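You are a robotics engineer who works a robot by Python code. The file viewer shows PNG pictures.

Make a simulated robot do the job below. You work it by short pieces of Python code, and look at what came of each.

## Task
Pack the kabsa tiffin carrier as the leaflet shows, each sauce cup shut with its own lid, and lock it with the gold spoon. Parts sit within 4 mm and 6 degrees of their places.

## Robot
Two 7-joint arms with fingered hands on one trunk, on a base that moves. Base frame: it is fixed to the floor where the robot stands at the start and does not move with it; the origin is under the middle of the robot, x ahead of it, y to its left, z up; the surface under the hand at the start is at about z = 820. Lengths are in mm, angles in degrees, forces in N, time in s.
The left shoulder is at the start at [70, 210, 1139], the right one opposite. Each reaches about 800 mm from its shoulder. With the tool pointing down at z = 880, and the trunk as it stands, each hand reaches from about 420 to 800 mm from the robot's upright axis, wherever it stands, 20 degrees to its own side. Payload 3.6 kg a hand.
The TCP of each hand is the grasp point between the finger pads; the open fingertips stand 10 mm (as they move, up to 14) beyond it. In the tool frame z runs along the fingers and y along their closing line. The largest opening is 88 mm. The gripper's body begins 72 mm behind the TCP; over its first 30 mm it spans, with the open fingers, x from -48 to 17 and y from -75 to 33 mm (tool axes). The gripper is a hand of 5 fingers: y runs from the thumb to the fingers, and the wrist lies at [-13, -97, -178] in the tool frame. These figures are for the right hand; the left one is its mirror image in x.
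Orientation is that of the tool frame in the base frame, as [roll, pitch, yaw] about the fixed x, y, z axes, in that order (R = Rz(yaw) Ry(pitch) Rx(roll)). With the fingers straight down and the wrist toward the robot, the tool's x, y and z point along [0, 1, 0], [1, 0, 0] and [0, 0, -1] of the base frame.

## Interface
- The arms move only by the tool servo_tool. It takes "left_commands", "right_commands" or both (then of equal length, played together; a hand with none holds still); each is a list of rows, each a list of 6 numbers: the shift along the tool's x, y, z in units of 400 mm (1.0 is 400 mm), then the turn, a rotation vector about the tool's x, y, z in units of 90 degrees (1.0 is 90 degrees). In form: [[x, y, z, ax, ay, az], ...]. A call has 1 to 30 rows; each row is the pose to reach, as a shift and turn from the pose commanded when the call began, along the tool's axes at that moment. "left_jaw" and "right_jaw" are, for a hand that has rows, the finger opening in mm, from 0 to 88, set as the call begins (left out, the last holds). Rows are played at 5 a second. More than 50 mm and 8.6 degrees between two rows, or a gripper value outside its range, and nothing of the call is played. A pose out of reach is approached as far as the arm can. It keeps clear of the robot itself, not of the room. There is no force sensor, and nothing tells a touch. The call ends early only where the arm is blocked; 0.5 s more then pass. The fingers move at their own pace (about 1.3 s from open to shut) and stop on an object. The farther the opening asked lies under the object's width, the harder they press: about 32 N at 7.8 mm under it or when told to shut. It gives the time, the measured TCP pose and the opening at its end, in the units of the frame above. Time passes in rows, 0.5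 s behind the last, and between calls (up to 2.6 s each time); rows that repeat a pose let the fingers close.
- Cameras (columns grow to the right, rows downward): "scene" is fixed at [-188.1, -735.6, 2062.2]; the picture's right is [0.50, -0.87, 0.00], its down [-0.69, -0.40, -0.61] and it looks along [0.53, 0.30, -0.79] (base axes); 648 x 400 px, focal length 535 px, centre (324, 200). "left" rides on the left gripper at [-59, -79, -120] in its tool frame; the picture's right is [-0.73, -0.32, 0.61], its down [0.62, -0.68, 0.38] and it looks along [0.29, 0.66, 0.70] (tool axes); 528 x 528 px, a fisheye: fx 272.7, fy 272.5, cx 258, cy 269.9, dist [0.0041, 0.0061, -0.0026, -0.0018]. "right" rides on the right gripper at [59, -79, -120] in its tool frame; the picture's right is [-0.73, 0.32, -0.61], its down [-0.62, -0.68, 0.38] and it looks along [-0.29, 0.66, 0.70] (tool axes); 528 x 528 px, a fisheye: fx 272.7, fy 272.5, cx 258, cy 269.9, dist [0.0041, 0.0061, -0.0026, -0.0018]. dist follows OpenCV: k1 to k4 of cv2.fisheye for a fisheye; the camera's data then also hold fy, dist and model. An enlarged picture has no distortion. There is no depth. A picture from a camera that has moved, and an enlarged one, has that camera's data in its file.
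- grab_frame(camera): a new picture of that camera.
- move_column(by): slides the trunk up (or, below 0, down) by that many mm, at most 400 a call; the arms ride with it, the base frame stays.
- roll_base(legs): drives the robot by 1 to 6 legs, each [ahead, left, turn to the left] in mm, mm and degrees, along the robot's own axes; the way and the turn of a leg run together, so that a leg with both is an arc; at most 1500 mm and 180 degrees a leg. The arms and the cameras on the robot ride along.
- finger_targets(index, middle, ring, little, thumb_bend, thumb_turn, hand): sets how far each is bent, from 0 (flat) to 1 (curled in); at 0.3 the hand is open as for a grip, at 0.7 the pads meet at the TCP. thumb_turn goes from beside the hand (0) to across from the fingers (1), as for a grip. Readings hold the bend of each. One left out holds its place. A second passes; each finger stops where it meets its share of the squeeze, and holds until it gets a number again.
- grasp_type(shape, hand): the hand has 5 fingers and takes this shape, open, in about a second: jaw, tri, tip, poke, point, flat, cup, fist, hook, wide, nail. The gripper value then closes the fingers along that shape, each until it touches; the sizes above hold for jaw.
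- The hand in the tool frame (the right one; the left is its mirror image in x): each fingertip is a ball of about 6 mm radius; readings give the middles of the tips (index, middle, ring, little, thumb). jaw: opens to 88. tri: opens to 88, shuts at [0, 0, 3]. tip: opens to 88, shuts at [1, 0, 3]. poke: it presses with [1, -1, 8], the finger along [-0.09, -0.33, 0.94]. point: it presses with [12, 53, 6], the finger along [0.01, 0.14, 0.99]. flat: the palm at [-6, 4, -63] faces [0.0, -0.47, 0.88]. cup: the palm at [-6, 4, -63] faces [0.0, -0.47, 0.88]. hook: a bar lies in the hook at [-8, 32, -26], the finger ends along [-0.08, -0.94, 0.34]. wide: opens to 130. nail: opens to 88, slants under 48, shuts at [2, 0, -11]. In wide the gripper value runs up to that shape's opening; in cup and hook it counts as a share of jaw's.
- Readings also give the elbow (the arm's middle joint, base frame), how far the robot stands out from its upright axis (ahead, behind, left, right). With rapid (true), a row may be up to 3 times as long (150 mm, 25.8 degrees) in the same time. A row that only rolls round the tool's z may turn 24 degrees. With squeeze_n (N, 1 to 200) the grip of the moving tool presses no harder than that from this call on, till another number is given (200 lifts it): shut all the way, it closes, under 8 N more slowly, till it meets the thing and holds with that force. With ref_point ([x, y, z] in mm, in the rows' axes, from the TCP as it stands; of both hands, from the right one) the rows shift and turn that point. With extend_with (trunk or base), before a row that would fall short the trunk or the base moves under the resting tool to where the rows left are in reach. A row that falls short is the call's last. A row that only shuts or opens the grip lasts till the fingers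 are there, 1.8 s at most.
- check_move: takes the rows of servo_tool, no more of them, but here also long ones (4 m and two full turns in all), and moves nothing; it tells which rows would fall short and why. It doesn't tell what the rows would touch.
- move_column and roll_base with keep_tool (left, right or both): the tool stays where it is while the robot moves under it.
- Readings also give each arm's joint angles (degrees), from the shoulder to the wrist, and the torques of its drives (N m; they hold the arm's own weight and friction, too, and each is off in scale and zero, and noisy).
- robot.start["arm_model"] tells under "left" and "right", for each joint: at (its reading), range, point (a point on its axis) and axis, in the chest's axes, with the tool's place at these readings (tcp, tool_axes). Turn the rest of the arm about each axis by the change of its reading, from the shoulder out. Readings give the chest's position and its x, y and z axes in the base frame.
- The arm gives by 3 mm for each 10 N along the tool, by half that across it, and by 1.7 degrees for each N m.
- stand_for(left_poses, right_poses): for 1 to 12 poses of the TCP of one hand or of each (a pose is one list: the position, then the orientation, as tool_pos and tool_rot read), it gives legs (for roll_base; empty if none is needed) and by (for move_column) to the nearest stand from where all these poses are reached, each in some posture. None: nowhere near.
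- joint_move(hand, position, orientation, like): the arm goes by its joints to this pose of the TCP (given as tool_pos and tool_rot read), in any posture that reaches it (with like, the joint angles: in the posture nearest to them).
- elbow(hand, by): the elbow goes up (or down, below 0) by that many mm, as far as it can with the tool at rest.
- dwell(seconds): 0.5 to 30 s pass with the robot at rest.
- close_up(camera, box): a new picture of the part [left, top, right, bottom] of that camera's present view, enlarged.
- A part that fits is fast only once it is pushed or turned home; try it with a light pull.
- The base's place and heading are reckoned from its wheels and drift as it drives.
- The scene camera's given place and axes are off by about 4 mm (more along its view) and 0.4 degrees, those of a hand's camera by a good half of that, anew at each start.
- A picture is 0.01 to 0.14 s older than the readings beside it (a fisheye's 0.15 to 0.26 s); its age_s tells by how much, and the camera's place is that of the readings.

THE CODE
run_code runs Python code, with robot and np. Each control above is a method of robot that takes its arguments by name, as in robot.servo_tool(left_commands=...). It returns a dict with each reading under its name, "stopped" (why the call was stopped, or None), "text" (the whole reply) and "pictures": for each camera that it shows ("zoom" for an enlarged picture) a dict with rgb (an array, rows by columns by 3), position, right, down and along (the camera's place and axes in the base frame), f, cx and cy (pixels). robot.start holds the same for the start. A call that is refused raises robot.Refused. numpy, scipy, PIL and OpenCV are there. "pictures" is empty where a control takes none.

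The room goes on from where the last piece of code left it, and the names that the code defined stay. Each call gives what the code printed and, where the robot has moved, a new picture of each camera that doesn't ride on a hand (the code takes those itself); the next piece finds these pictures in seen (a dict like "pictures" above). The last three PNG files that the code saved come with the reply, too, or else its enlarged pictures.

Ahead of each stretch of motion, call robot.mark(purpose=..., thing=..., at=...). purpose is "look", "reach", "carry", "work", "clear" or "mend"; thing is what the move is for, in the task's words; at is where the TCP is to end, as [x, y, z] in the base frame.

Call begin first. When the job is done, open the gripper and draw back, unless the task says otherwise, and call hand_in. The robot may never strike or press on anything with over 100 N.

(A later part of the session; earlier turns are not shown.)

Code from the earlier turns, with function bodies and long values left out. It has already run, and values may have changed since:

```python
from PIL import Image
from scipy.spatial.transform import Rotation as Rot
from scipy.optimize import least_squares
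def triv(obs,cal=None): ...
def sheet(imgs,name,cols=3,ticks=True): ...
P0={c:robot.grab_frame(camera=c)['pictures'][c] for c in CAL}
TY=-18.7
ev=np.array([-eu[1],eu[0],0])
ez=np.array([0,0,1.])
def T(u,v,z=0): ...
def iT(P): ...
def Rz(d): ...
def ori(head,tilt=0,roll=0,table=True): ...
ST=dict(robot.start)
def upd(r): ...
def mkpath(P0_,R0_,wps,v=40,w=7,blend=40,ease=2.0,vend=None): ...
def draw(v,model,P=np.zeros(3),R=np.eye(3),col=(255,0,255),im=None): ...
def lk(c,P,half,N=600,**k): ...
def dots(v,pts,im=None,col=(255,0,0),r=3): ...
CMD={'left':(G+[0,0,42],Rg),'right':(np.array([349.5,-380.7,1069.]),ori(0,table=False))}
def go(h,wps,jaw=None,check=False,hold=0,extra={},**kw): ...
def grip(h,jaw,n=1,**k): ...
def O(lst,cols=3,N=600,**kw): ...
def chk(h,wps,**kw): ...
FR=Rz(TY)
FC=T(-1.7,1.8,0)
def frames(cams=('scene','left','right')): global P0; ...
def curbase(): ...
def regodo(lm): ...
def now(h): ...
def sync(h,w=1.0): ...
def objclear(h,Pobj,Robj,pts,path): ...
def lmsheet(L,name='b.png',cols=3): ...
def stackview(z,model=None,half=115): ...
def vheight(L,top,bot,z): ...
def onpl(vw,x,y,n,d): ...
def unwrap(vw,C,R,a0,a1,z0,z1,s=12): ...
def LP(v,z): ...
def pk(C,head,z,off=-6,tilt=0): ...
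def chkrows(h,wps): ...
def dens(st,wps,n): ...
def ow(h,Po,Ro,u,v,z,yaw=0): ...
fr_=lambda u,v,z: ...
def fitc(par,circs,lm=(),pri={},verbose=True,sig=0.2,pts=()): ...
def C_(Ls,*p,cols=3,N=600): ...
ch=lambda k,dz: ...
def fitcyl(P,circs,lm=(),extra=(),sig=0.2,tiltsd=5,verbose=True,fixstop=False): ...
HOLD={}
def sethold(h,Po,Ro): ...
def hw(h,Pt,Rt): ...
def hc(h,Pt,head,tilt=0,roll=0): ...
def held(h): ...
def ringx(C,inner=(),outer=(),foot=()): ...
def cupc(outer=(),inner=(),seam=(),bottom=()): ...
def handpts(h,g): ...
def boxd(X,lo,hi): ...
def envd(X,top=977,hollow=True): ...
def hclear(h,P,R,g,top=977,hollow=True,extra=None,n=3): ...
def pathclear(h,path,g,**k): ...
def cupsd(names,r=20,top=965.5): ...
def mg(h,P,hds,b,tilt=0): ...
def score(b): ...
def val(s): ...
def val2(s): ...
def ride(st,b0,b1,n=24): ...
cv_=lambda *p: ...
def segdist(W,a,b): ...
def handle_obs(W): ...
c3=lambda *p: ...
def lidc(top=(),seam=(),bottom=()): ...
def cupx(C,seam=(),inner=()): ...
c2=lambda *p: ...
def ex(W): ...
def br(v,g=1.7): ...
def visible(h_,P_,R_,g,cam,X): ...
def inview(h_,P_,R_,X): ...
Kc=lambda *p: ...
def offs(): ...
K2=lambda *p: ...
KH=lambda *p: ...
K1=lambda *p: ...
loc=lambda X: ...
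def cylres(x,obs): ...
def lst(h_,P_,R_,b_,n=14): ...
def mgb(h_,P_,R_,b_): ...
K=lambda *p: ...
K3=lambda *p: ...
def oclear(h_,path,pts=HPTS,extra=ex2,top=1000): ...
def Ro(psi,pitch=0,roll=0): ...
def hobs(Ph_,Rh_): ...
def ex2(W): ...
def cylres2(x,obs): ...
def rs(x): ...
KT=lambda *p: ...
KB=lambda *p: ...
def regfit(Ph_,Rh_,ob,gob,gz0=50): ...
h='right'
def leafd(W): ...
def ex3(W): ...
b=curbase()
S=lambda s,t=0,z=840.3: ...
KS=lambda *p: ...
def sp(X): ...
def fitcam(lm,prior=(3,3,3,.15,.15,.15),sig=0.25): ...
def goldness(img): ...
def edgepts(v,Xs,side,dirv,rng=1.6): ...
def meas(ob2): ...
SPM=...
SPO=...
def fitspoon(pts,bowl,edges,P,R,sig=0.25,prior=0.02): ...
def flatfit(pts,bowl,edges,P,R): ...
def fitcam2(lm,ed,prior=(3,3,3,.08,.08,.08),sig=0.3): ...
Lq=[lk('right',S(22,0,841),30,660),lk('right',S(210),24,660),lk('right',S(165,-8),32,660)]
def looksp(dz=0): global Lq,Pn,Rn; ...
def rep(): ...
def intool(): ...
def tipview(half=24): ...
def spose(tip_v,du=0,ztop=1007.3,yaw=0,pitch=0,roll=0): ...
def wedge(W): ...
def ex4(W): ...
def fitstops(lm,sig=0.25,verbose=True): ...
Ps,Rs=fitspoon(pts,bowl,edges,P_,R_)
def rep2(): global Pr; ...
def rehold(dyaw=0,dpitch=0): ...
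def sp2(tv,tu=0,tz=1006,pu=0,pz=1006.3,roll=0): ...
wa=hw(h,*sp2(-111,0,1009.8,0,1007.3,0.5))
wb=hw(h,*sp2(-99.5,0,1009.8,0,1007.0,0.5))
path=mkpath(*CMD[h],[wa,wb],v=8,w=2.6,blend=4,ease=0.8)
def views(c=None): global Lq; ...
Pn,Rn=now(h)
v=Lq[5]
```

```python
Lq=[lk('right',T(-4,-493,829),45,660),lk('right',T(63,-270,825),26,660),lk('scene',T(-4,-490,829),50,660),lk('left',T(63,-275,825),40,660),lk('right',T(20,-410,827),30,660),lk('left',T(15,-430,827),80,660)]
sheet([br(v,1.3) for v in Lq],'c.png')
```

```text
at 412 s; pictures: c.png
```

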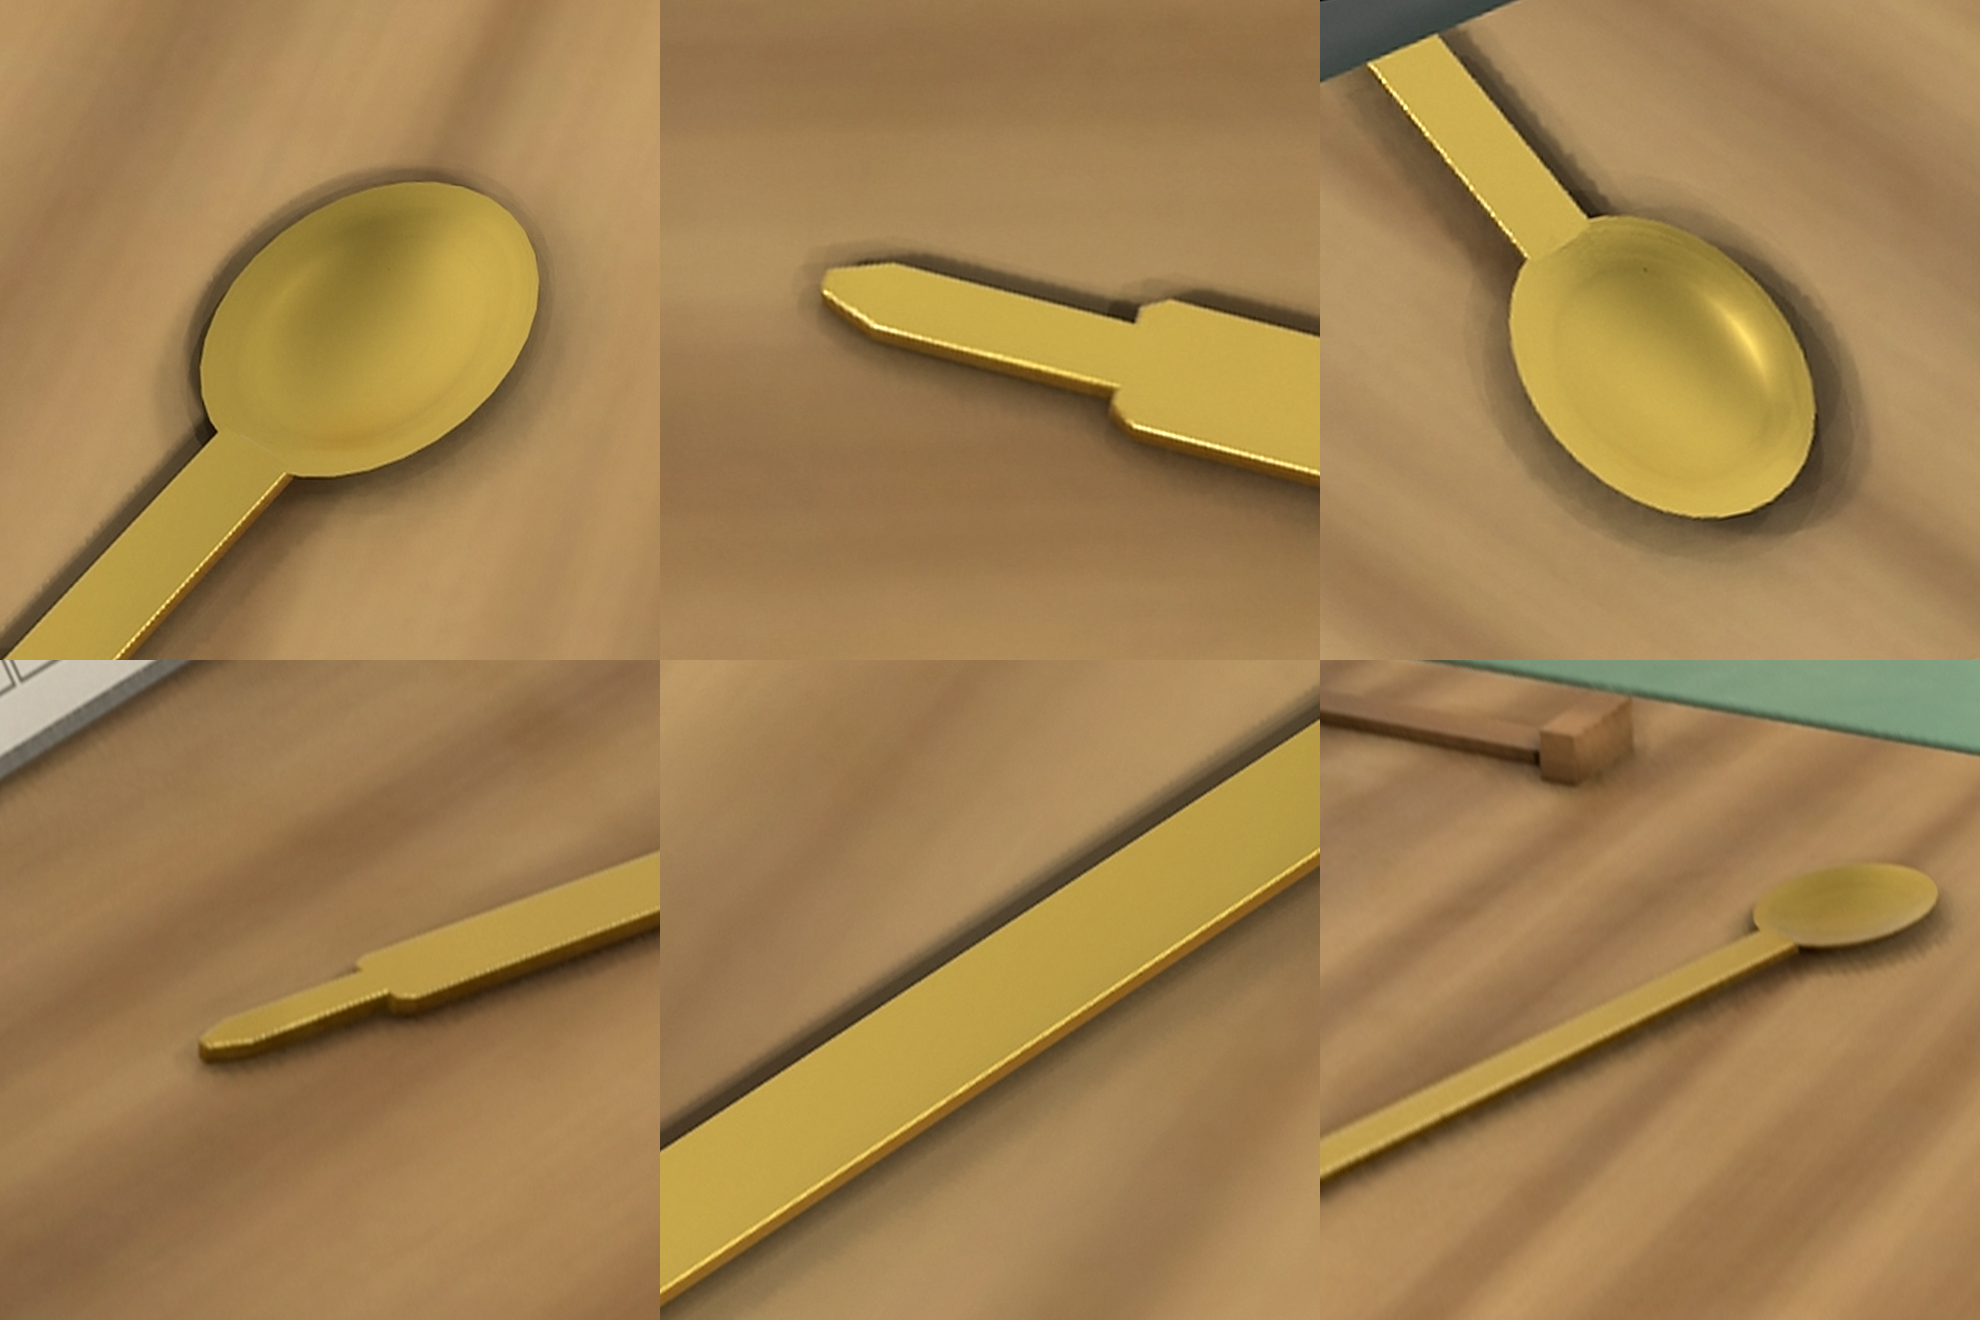

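```python
for k,o in dict(neckL=K((288,472),(1528,259),(1795,945)),neckR=K((217,432),(1588,218),(1757,930)),tip=K((824,280),(201,1040)),sL=K((1113,396),(389,993)),sR=K((1140,308),(359,963))).items():
    X,e=triv(o); print(k,iT(X).round(1),e)
pts=O(Lq,N=660,tip=[(824,280),(201,1040)],sL=[(1113,396),(389,993)],sR=[(1140,308),(359,963)],cL=[(1133,425),(403,1000)],cR=[(1171,300)])
pts+=[((1.0,5.8,0),o) for o in K((288,472),(1528,259),(1795,945))]+[((1.0,-5.8,0),o) for o in K((217,432),(1588,218),(1757,930))]
edges=[((-5.8,-0.1),o) for o in K((660,1151),(1319,718),(8,659),(1437,36))]+[((5.8,0),o) for o in K((660,1294),(1319,851),(118,657),(1370,63))]
Ps,Rs=fitspoon(pts,[],edges,T(3,-472,829),Rz(TY+73.5))
Lz=[lk('right',T(-4,-495,829),32,660),lk('scene',T(-4,-495,829),34,660),lk('left',T(-4,-495,829),36,660)]
sheet([draw(v,SPO,Ps,Rs,im=br(v,1.3)) for v in Lz]+[br(v,1.3) for v in Lz],'c.png')
```

```text
neckL [  -6.  -468.4  828.2] [0.85, 1.22, 1.1]
neckR [   5.3 -471.5  828.3] [0.88, 0.85, 0.69]
tip [  68.1 -256.9  824.5] [0.12, 0.12]
sL [  57.3 -279.4  824.6] [0.09, 0.09]
sR [  64.2 -281.9  825.2] [0.2, 0.2]
neck [  -0.6 -470.5  828.3] tip [  68.6 -257.3  823.9] roll,pitch,yaw [ 0.8  1.1 72. ] sd [0.1 0.1 0.2 0.6 0.8 0.1] 
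 res [0.3, -0.3, 0.0, 0.3, -0.0, 0.5, 0.5, 0.4, 0.2, -0.4, -0.8, 0.3, 0.2, -0.1, 1.4, -0.6, 0.2, -0.3, -1.0, 0.9, -0.6, 0.6, -0.9, -1.0, -0.8, 0.6, -0.3, 0.8, 0.0, -0.6, 0.2, 0.1, 0.6, -0.5, 0.3, 0.0, 0.1, -1.0]
at 412 s; pictures: c.png
```

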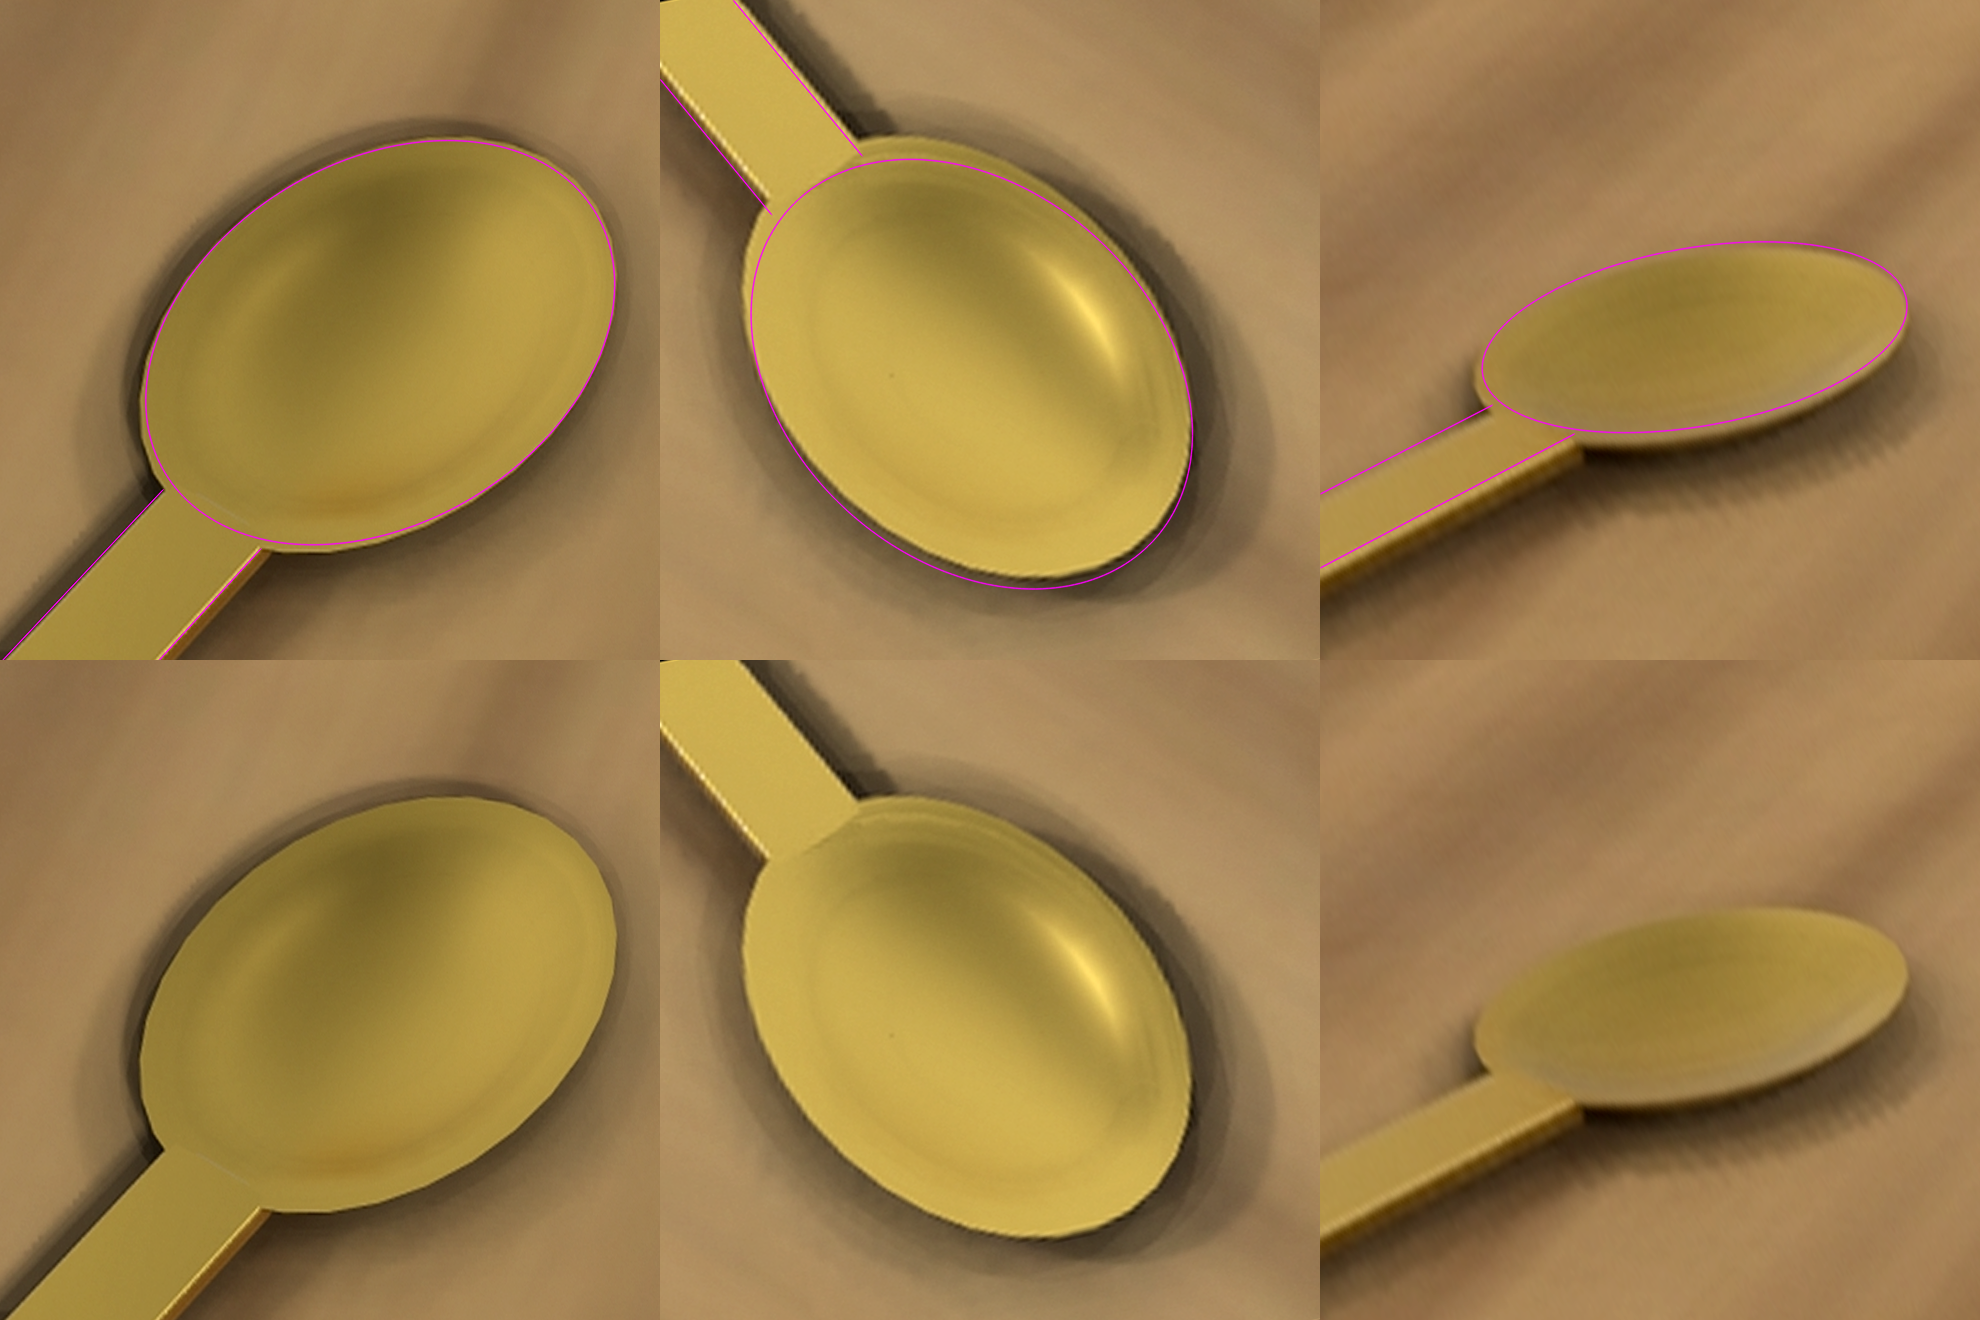

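```python
NK=iT(Ps)*[1,1,0]; SY=72.0
sx=np.array([np.cos(np.radians(SY)),np.sin(np.radians(SY)),0]); sy=np.array([-sx[1],sx[0],0]); Sx=Rz(TY)@sx; Sy=Rz(TY)@sy
Ps0,Rs0=Ps.copy(),Rs.copy()
Rg=ori(SY-90,0,0); pre=S(36,0,850)
print(chk(h,[(pre,Rg),(S(36,0,815),Rg)],blend=1),mgb(h,S(36,0,820),Rg,b),hclear(h,S(36,0,832),Rg,22,top=1003,hollow=False,extra=ex4,n=4))
robot.mark(purpose='mend',thing='gold spoon',at=pre.round().tolist())
r=upd(robot.grasp_type(shape='nail',hand='right')); print(r['text'][:900])
```

```text
every row is in reach 19 [(0.3, 'table', 'idx'), (13.0, 'rest', 'mid'), (88.1, 'leafb', 'idx'), (88.7, 'leaf', 'idx')]
time: 412.6
left_tool_pos: [456.2, 103.5, 1032.9]
left_tool_rot: [168.9, -0.1, 59.5]
left_finger_gap: 46.4
left_shape: tri
left_bend: [0.49, 0.49, 0.95, 0.96, 0.49, 1.0]
left_fingertips: [[-7.7, 29.0, 2.8], [7.1, 28.8, 2.8], [21.3, -4.9, -46.0], [29.7, -7.0, -51.7], [-0.7, -29.8, 3.0]]
left_joint angles: [45.1, 59.6, -60.7, 93.9, 82.8, -34.0, -19.9]
left_joint torques: [12.94, 7.98, 8.25, 0.57, 0.18, 0.67, -0.02]
left_elbow: [69.6, 249.0, 1246.0]
right_tool_pos: [447.6, -382.1, 1006.9]
right_tool_rot: [178.3, -10.4, 75.3]
right_finger_gap: 81.1
right_shape: nail
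right_bend: [0.32, 0.92, 0.96, 0.97, 0.32, 0.99]
right_fingertips: [[1.0, 47.4, 2.8], [-7.3, -5.0, -36.8], [-20.8, -6.6, -48.2], [-31.8, -5.9, -53.5], [0.0, -46.5, 2.7]]
right_joint angles: [80.5, 59.2, -118.6, 124.5, 19.1, -67.5, 121.2]
right_joint torques: [9.18, 0.91, 5.07, 1.45, -0.44, -0.09, 0.01]
right_elbow: [281.7, -651.9
at 413 s; pictures: scene
```

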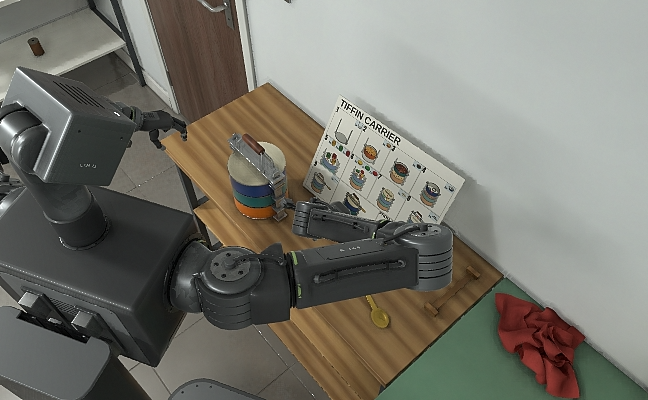

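```python
pre=S(37,0,846)
robot.mark(purpose='mend',thing='gold spoon',at=pre.round().tolist())
go(h,[(S(45,0,880),Rg),(pre,Rg)],jaw=22,v=30,w=5,blend=30,hold=1); print(ST['right_fingertips'],ST['right_bend'])
frames(['scene','left','right']); Pn,Rn=now(h)
Lq=[lk('right',Pn+ez*6,34,660),lk('left',Pn+ez*4,40,660),lk('scene',Pn,55,660),lk('right',S(30,0,828),50,660),lk('right',S(210,0,825),28,660),lk('right',S(-25,0,829),40,660)]
sheet([br(v,1.35) for v in Lq],'c.png')
```

```text
right T [  11.  -435.3  847.2] rot [-179.9, 0.0, 53.6] gap 22.9 q [61.3, 55.2, -123.2, 99.8, 14.5, -64.3, 138.5] t 415.4 stopped None
  meas-cmd [0.1 0.  1.2] [0.03, 0.1, 0.24]
[[2.1, 16.9, -10.9], [-8.1, -2.7, -39.4], [-20.4, -6.7, -45.9], [-30.6, -6.4, -51.9], [0.5, -17.6, -11.5]] [0.71, 0.93, 0.95, 0.96, 0.5, 1.0]
now [  10.8 -434.9  847.5] now-cmd [-0.1  0.4  1.5] [0.09, 0.06, 0.19]
at 415 s; pictures: scene, c.png
```

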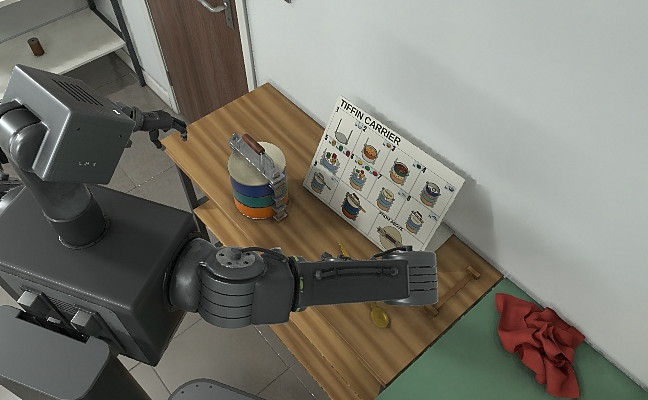

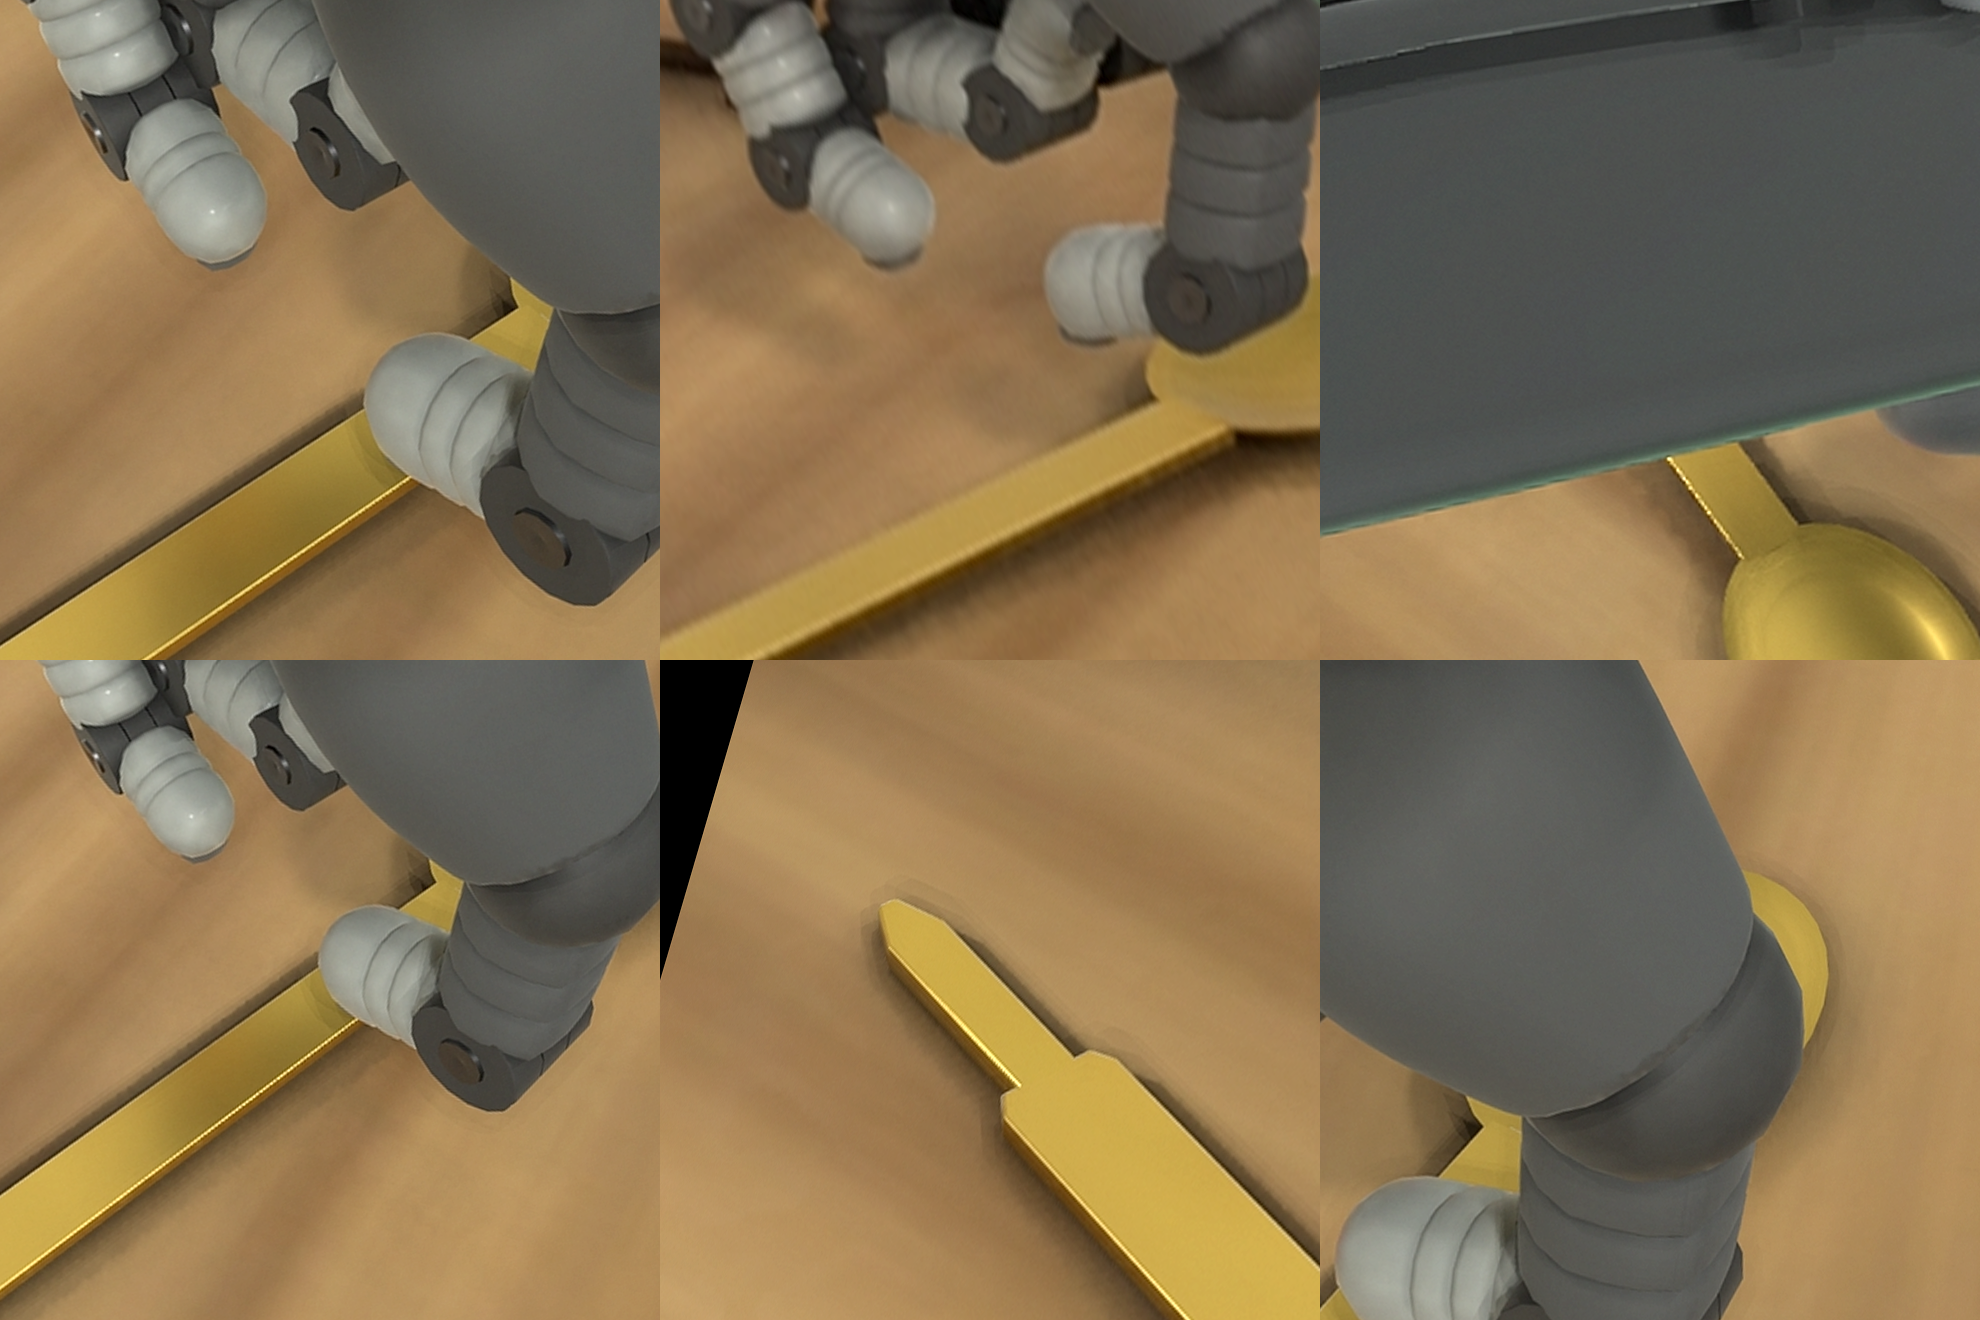

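```python
ft=np.array(ST['right_fingertips']); Xi=Pn+Rn@ft[0]; Xt=Pn+Rn@ft[4]
Lr=Lq
Lq=[lk('left',Xi,17,660),lk('left',Xt,17,660),lk('right',Xi,14,660),lk('right',Xt,14,660),lk('right',Pn+Rn@[0,-30,-12],22,660),lk('right',Pn+Rn@[0,30,-18],22,660)]
ims=[]
for v in Lq:
    im=br(v,1.5)
    for X in(Xi,Xt): im=dots(v,[X],im,(255,0,0),r=6*v.f/np.linalg.norm(X-v.pos0)); im=dots(v,[X],im,(255,0,0),r=2)
    ims.append(im)
sheet(ims,'c.png')
print(Rn.T@(Lq[0].pos0-Pn))
```

```text
[ 453.7 -428.8 -286.4]
at 415 s; pictures: c.png
```

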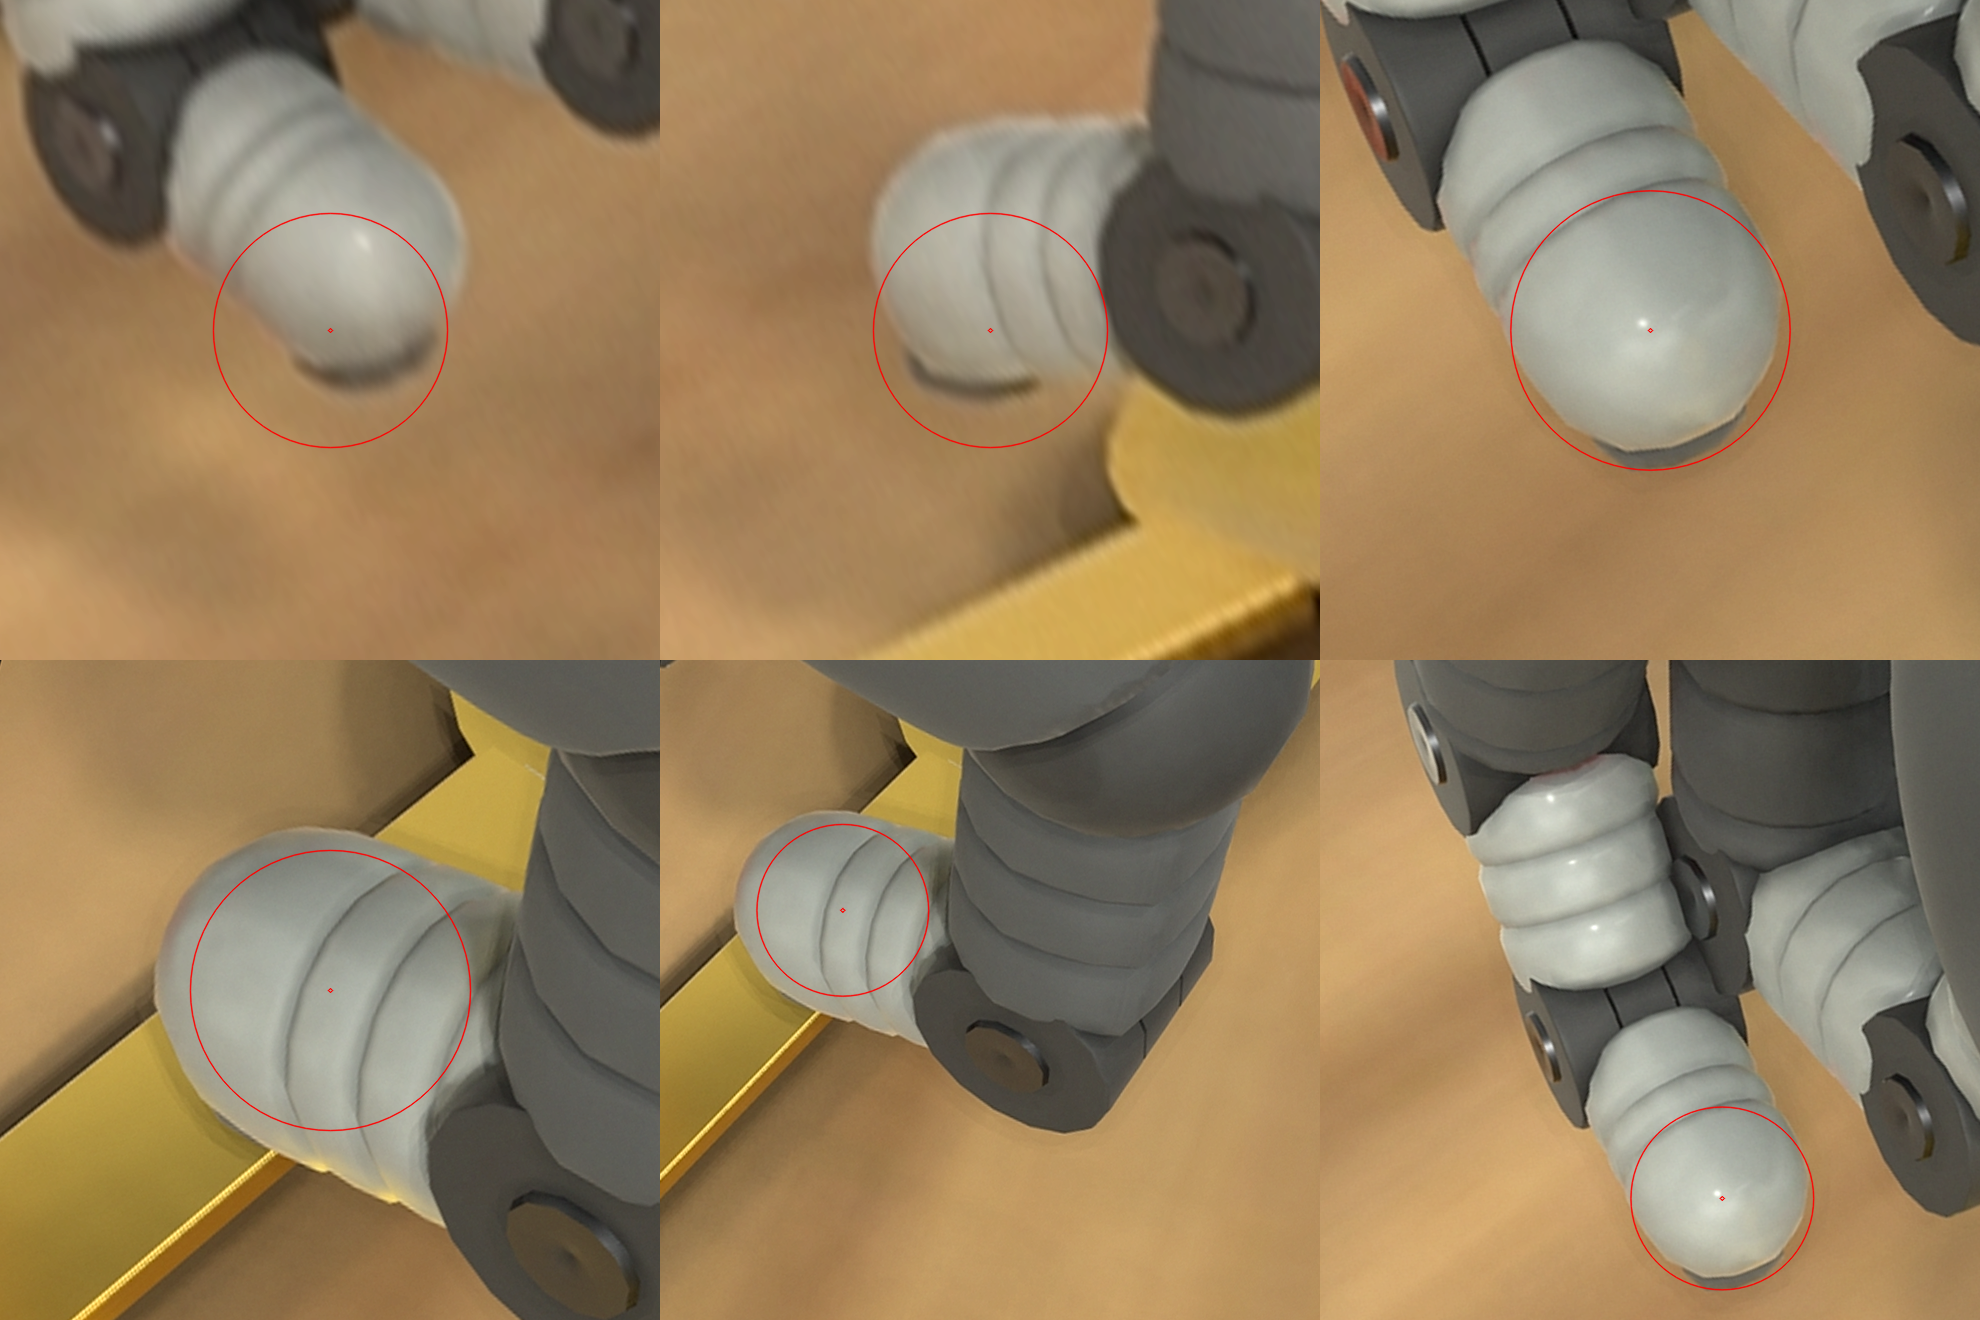

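```python
Lq=Lr
def relfit(pts,edges,bowl=()):
    "spoon pose as the right camera sees it, its pitch and roll held by the table; gives the TCP in the spoon's frame"
    def un(x): return Ps0+x[:3],Rz(x[3])@Rs0
    def res(x):
        p,r=un(x); out=[]
        for m,(v,a,c) in pts:
            X=p+r@np.array(SPM[m] if isinstance(m,str) else m,float); out+=list((v.proj(X).ravel()-[a,c])*np.linalg.norm(X-v.pos0)/v.f/.25)
        for v,a,c in bowl:
            m=r.T@(v.onplane(a,c,p,r[:,2])-p); out.append((np.hypot((m[0]+26.6)/27.3,m[1]/20.3)-1)*21/.4)
        for (t,z),(v,a,c) in edges:
            o,d=v.ray(a,c); n=np.cross(d,r[:,0]); n/=np.linalg.norm(n); out.append((p+r@np.array([0,t,z])-o)@n/.25)
        return np.r_[out,x*[.2,.2,.4,.5]]
    s=least_squares(res,np.zeros(4)); p,r=un(s.x); print('shift',(Rz(-TY)@s.x[:3]).round(1),s.x[3].round(2),'res',(s.fun[:-4]*.25).round(1).tolist())
    ft=np.array(ST['right_fingertips']); print('TCP in spoon',(r.T@(Pn-p)).round(1),'tips',[(r.T@(Pn+Rn@f-p)).round(1).tolist() for f in ft[[0,4]]],'yaw',Rot.from_matrix(r.T@Rn@np.diag([1,-1,-1])).as_euler('xyz',degrees=True).round(1)); return p,r
pts=O(Lq,N=660,tip=[(888,903)],sL=[(1002,1095)],sR=[(1091,1050)],cL=[(1003,1123)],cR=[(1118,1060)],bL=[(1021,1086)],bR=[(1075,1057)])+[((1.0,-5.8,0),K((1481,1127))[0])]
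edges=[((-5.8,-0.1),o) for o in K((0,1196),(318,968),(0,643),(363,409))]+[((5.8,-2.4),o) for o in K((0,1298),(361,1028))]
p_,r_=relfit(pts,edges,K((1828,980),(1790,892)))
```

```text
shift [ 0.2  1.5 -1.3] -0.01 res [0.1, 0.2, -0.0, -0.0, -0.0, 0.1, 0.1, -0.4, 0.1, 0.0, -0.2, 0.1, -0.0, 0.2, -0.1, 0.2, -0.3, -0.2, 0.1, 0.2, -0.2, 0.1, -0.2, 0.2]
TCP in spoon [35.4  0.2 21.2] tips [[37.3, -16.5, 32.4], [35.6, 18.0, 32.5]] yaw [-0.7 -1.2  0.2]
at 415 s; pictures: none, as the robot has not moved
```

```python
Ps0,Rs0=p_,r_
P_,R_=CMD[h]; cm=P_+1.5*Sx-0.5*Sy-30.0*ez
robot.mark(purpose='mend',thing='gold spoon',at=cm.round().tolist())
go(h,[(cm,R_)],v=8,ease=2,hold=1); print(ST['right_fingertips'])
SS=lambda s,t=0,z=0:Ps0+Rs0@np.array([s,t,z],float)
def lookn(dz=0):
    global Lq,Pn,Rn
    frames(['scene','left','right']); Pn,Rn=now(h)
    Lq=[lk('right',SS(38,0,2+dz),32,660),lk('left',SS(38,0,4+dz),36,660),lk('scene',SS(-15,0,dz),50,660),lk('right',SS(75,0,dz),40,660),lk('right',SS(208,0,dz),30,660),lk('right',SS(-15,0,dz),40,660)]
    sheet([br(v,1.35) for v in Lq],'c.png')
lookn()
```

```text
right T [  12.2 -434.1  817.5] rot [-179.9, 0.0, 53.6] gap 22.9 q [55.8, 51.9, -120.1, 92.9, 13.0, -61.7, 139.2] t 416.9 stopped None
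  meas-cmd [ 0.4 -0.   1.5] [0.03, 0.1, 0.24]
[[2.1, 16.9, -10.9], [-8.1, -2.7, -39.4], [-20.4, -6.7, -45.9], [-30.6, -6.4, -51.9], [0.5, -17.6, -11.5]]
now [  11.9 -433.6  817.9] now-cmd [0.1 0.5 1.9] [0.01, 0.03, 0.17]
at 417 s; pictures: scene, c.png
```

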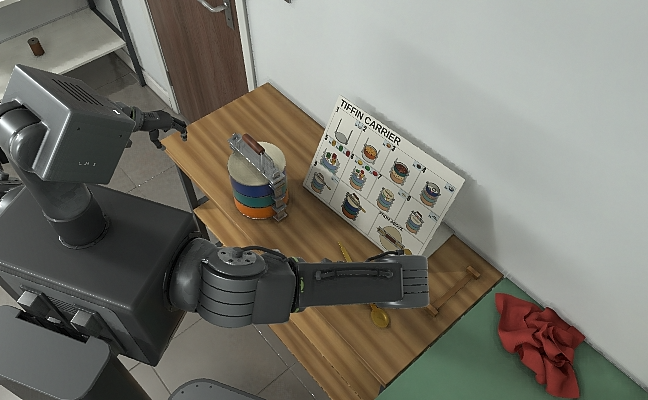

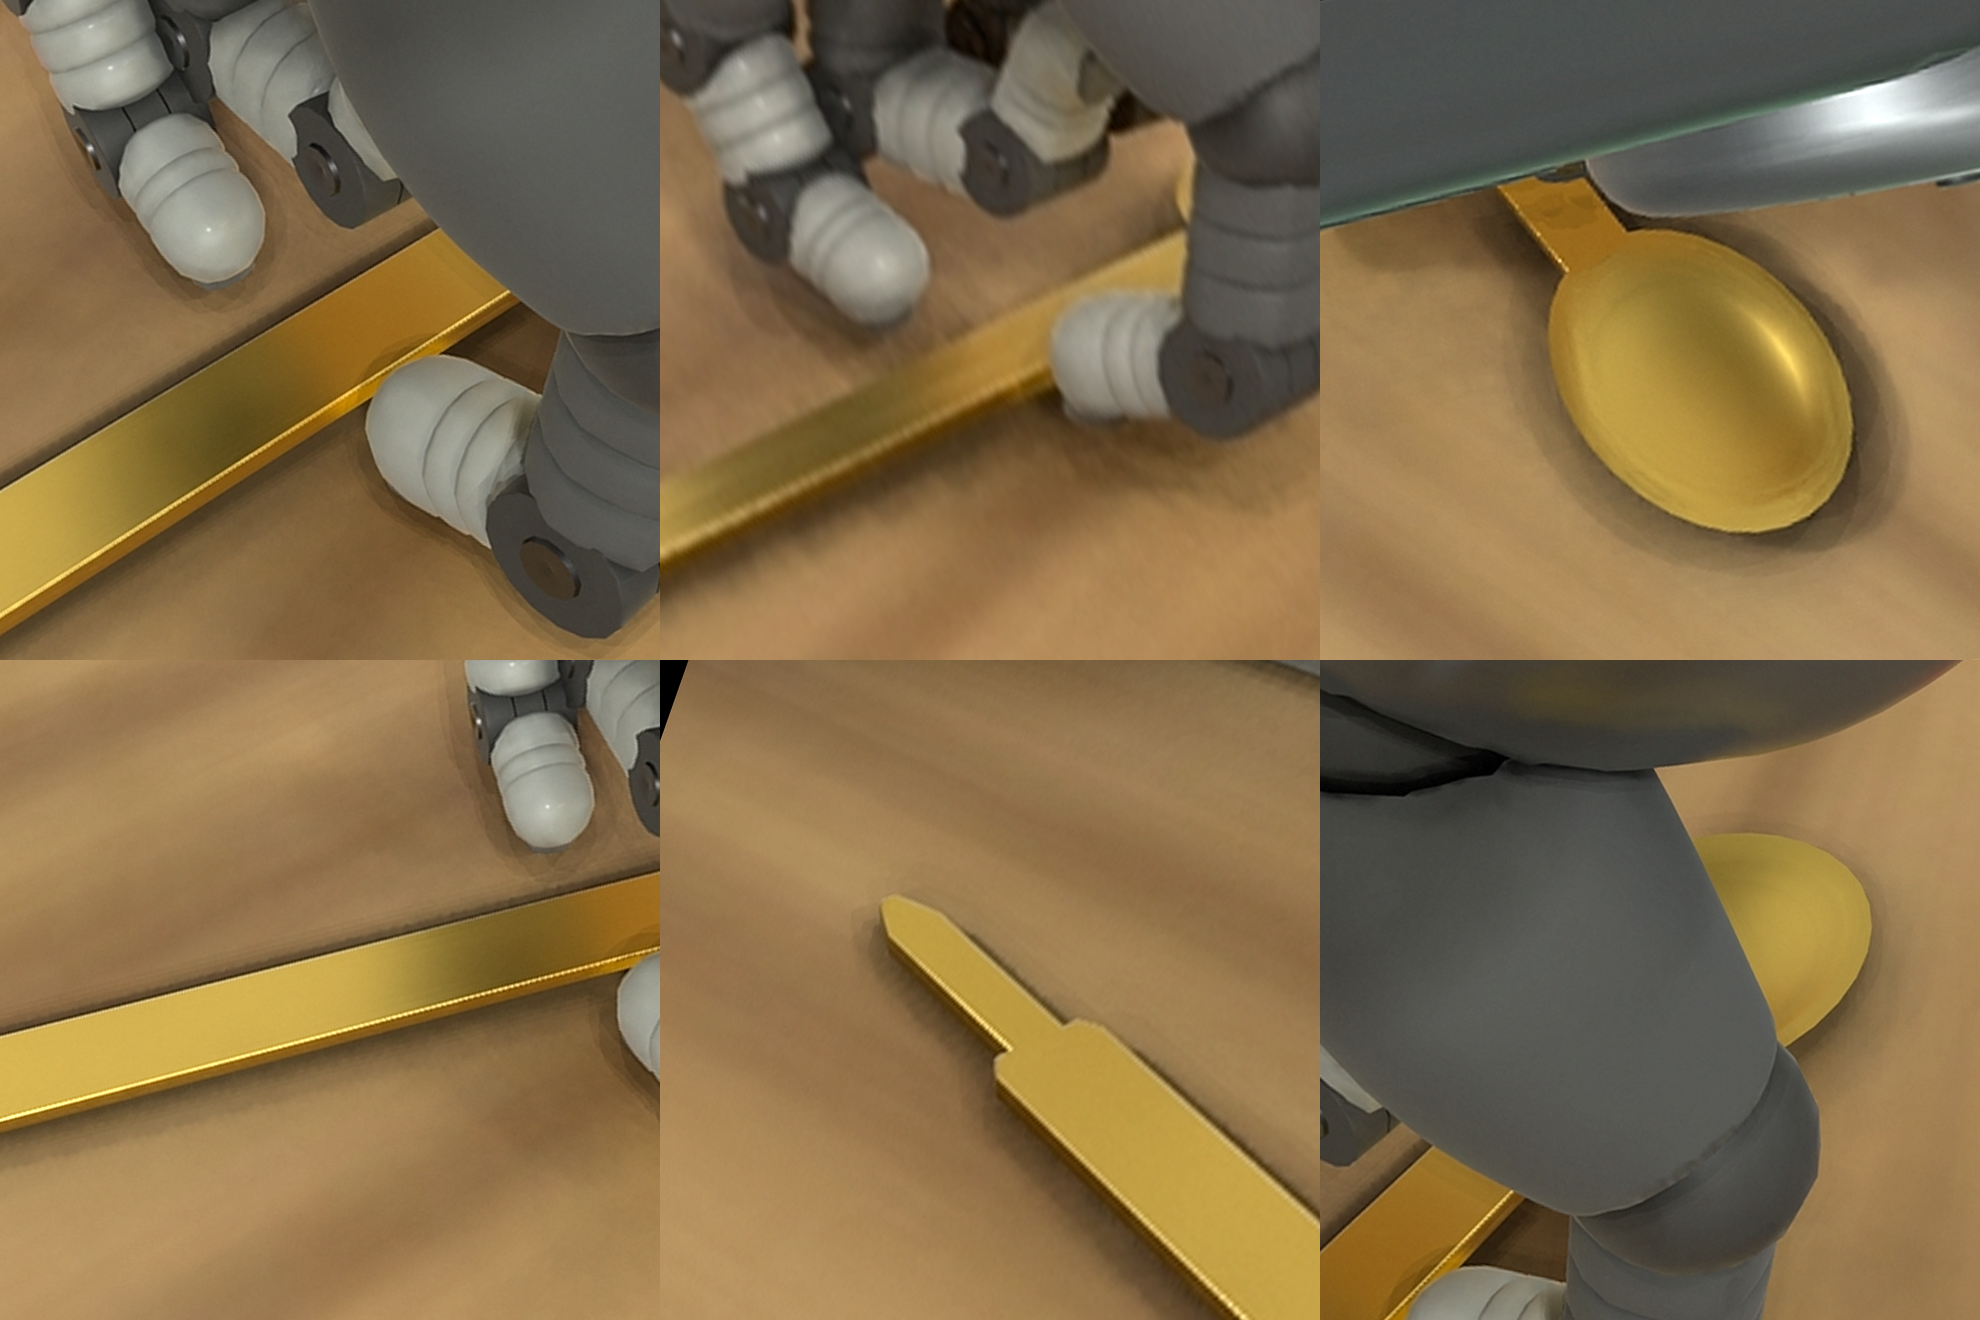

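```python
pts=O(Lq,N=660,tip=[(888,898)],sL=[(996,1055)],sR=[(1080,1020)],cL=[(998,1080)],cR=[(1104,1026)],bL=[(1013,1047)],bR=[(1064,1025)])
edges=[((-5.8,-0.1),o) for o in K((0,489),(437,229),(0,1034),(659,871))]+[((5.8,-2.4),o) for o in K((0,634),(372,402),(0,1132),(625,969))]
p_,r_=relfit(pts,edges,K((1871,925),(1745,833),(1830,1013),(1835,862)))
Lz=[lk('left',SS(38,0,2),24,660),lk('right',SS(38,0,2),24,660)]
sheet([br(v,1.5) for v in Lz],'c.png'); print(ST['right_joint torques'])
```

```text
shift [ 0.2  1.1 -0.4] -0.06 res [0.3, 0.1, -0.0, 0.1, -0.1, -0.1, -0.1, -0.4, 0.1, 0.1, -0.2, 0.2, -0.0, 0.1, -0.2, 0.2, -0.1, -0.2, -0.1, 0.0, -0.2, -0.0, -0.0, 0.5, 0.1, 0.1]
TCP in spoon [36.5 -0.9 -8. ] tips [[38.5, -17.7, 3.2], [36.7, 16.8, 3.3]] yaw [-0.8 -1.1  0.2]
[7.65, 3.54, 2.94, 0.77, -0.35, -0.36, 0.03]
at 417 s; pictures: c.png
```

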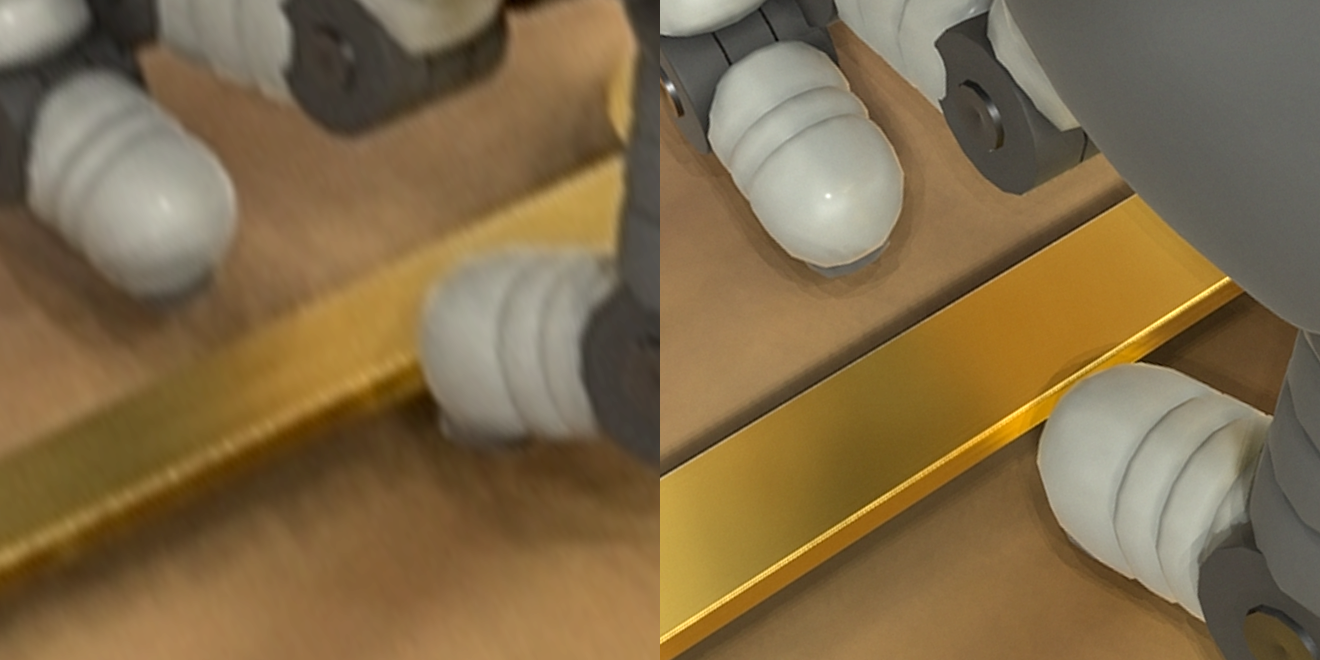

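```python
Ps0,Rs0=p_,r_
P_,R_=CMD[h]; cm=P_+0.3*Sy-1.7*ez
go(h,[(cm,R_)],v=2,ease=1)
grip(h,0,squeeze_n=6)
lookn()
Lz=[lk('left',SS(38,0,2),22,660),lk('right',SS(38,0,2),20,660)]
sheet([br(v,1.5) for v in Lz],'a.png')
```

```text
right T [  10.9 -434.6  815.6] rot [-179.9, 0.0, 53.6] gap 22.9 q [55.5, 51.6, -120.1, 92.5, 12.9, -61.6, 139.4] t 417.6 stopped None
  meas-cmd [-0.6 -0.6  1.3] [0.03, 0.1, 0.24]
right T [  11.  -434.7  815.8] rot [179.9, 0.0, 53.4] gap 7.5 q [55.5, 51.6, -120.1, 92.5, 12.9, -61.6, 139.4] t 419.1 stopped None
[[3.1, 7.2, -11.2], [-8.4, -3.1, -41.4], [-21.4, -6.0, -48.7], [-30.0, -7.0, -53.5], [1.3, -11.9, -11.9]]
now [  11.  -432.4  815.6] now-cmd [-0.5  1.6  1.3] [0.02, 0.05, 0.14]
at 419 s; pictures: scene, c.png, a.png
```

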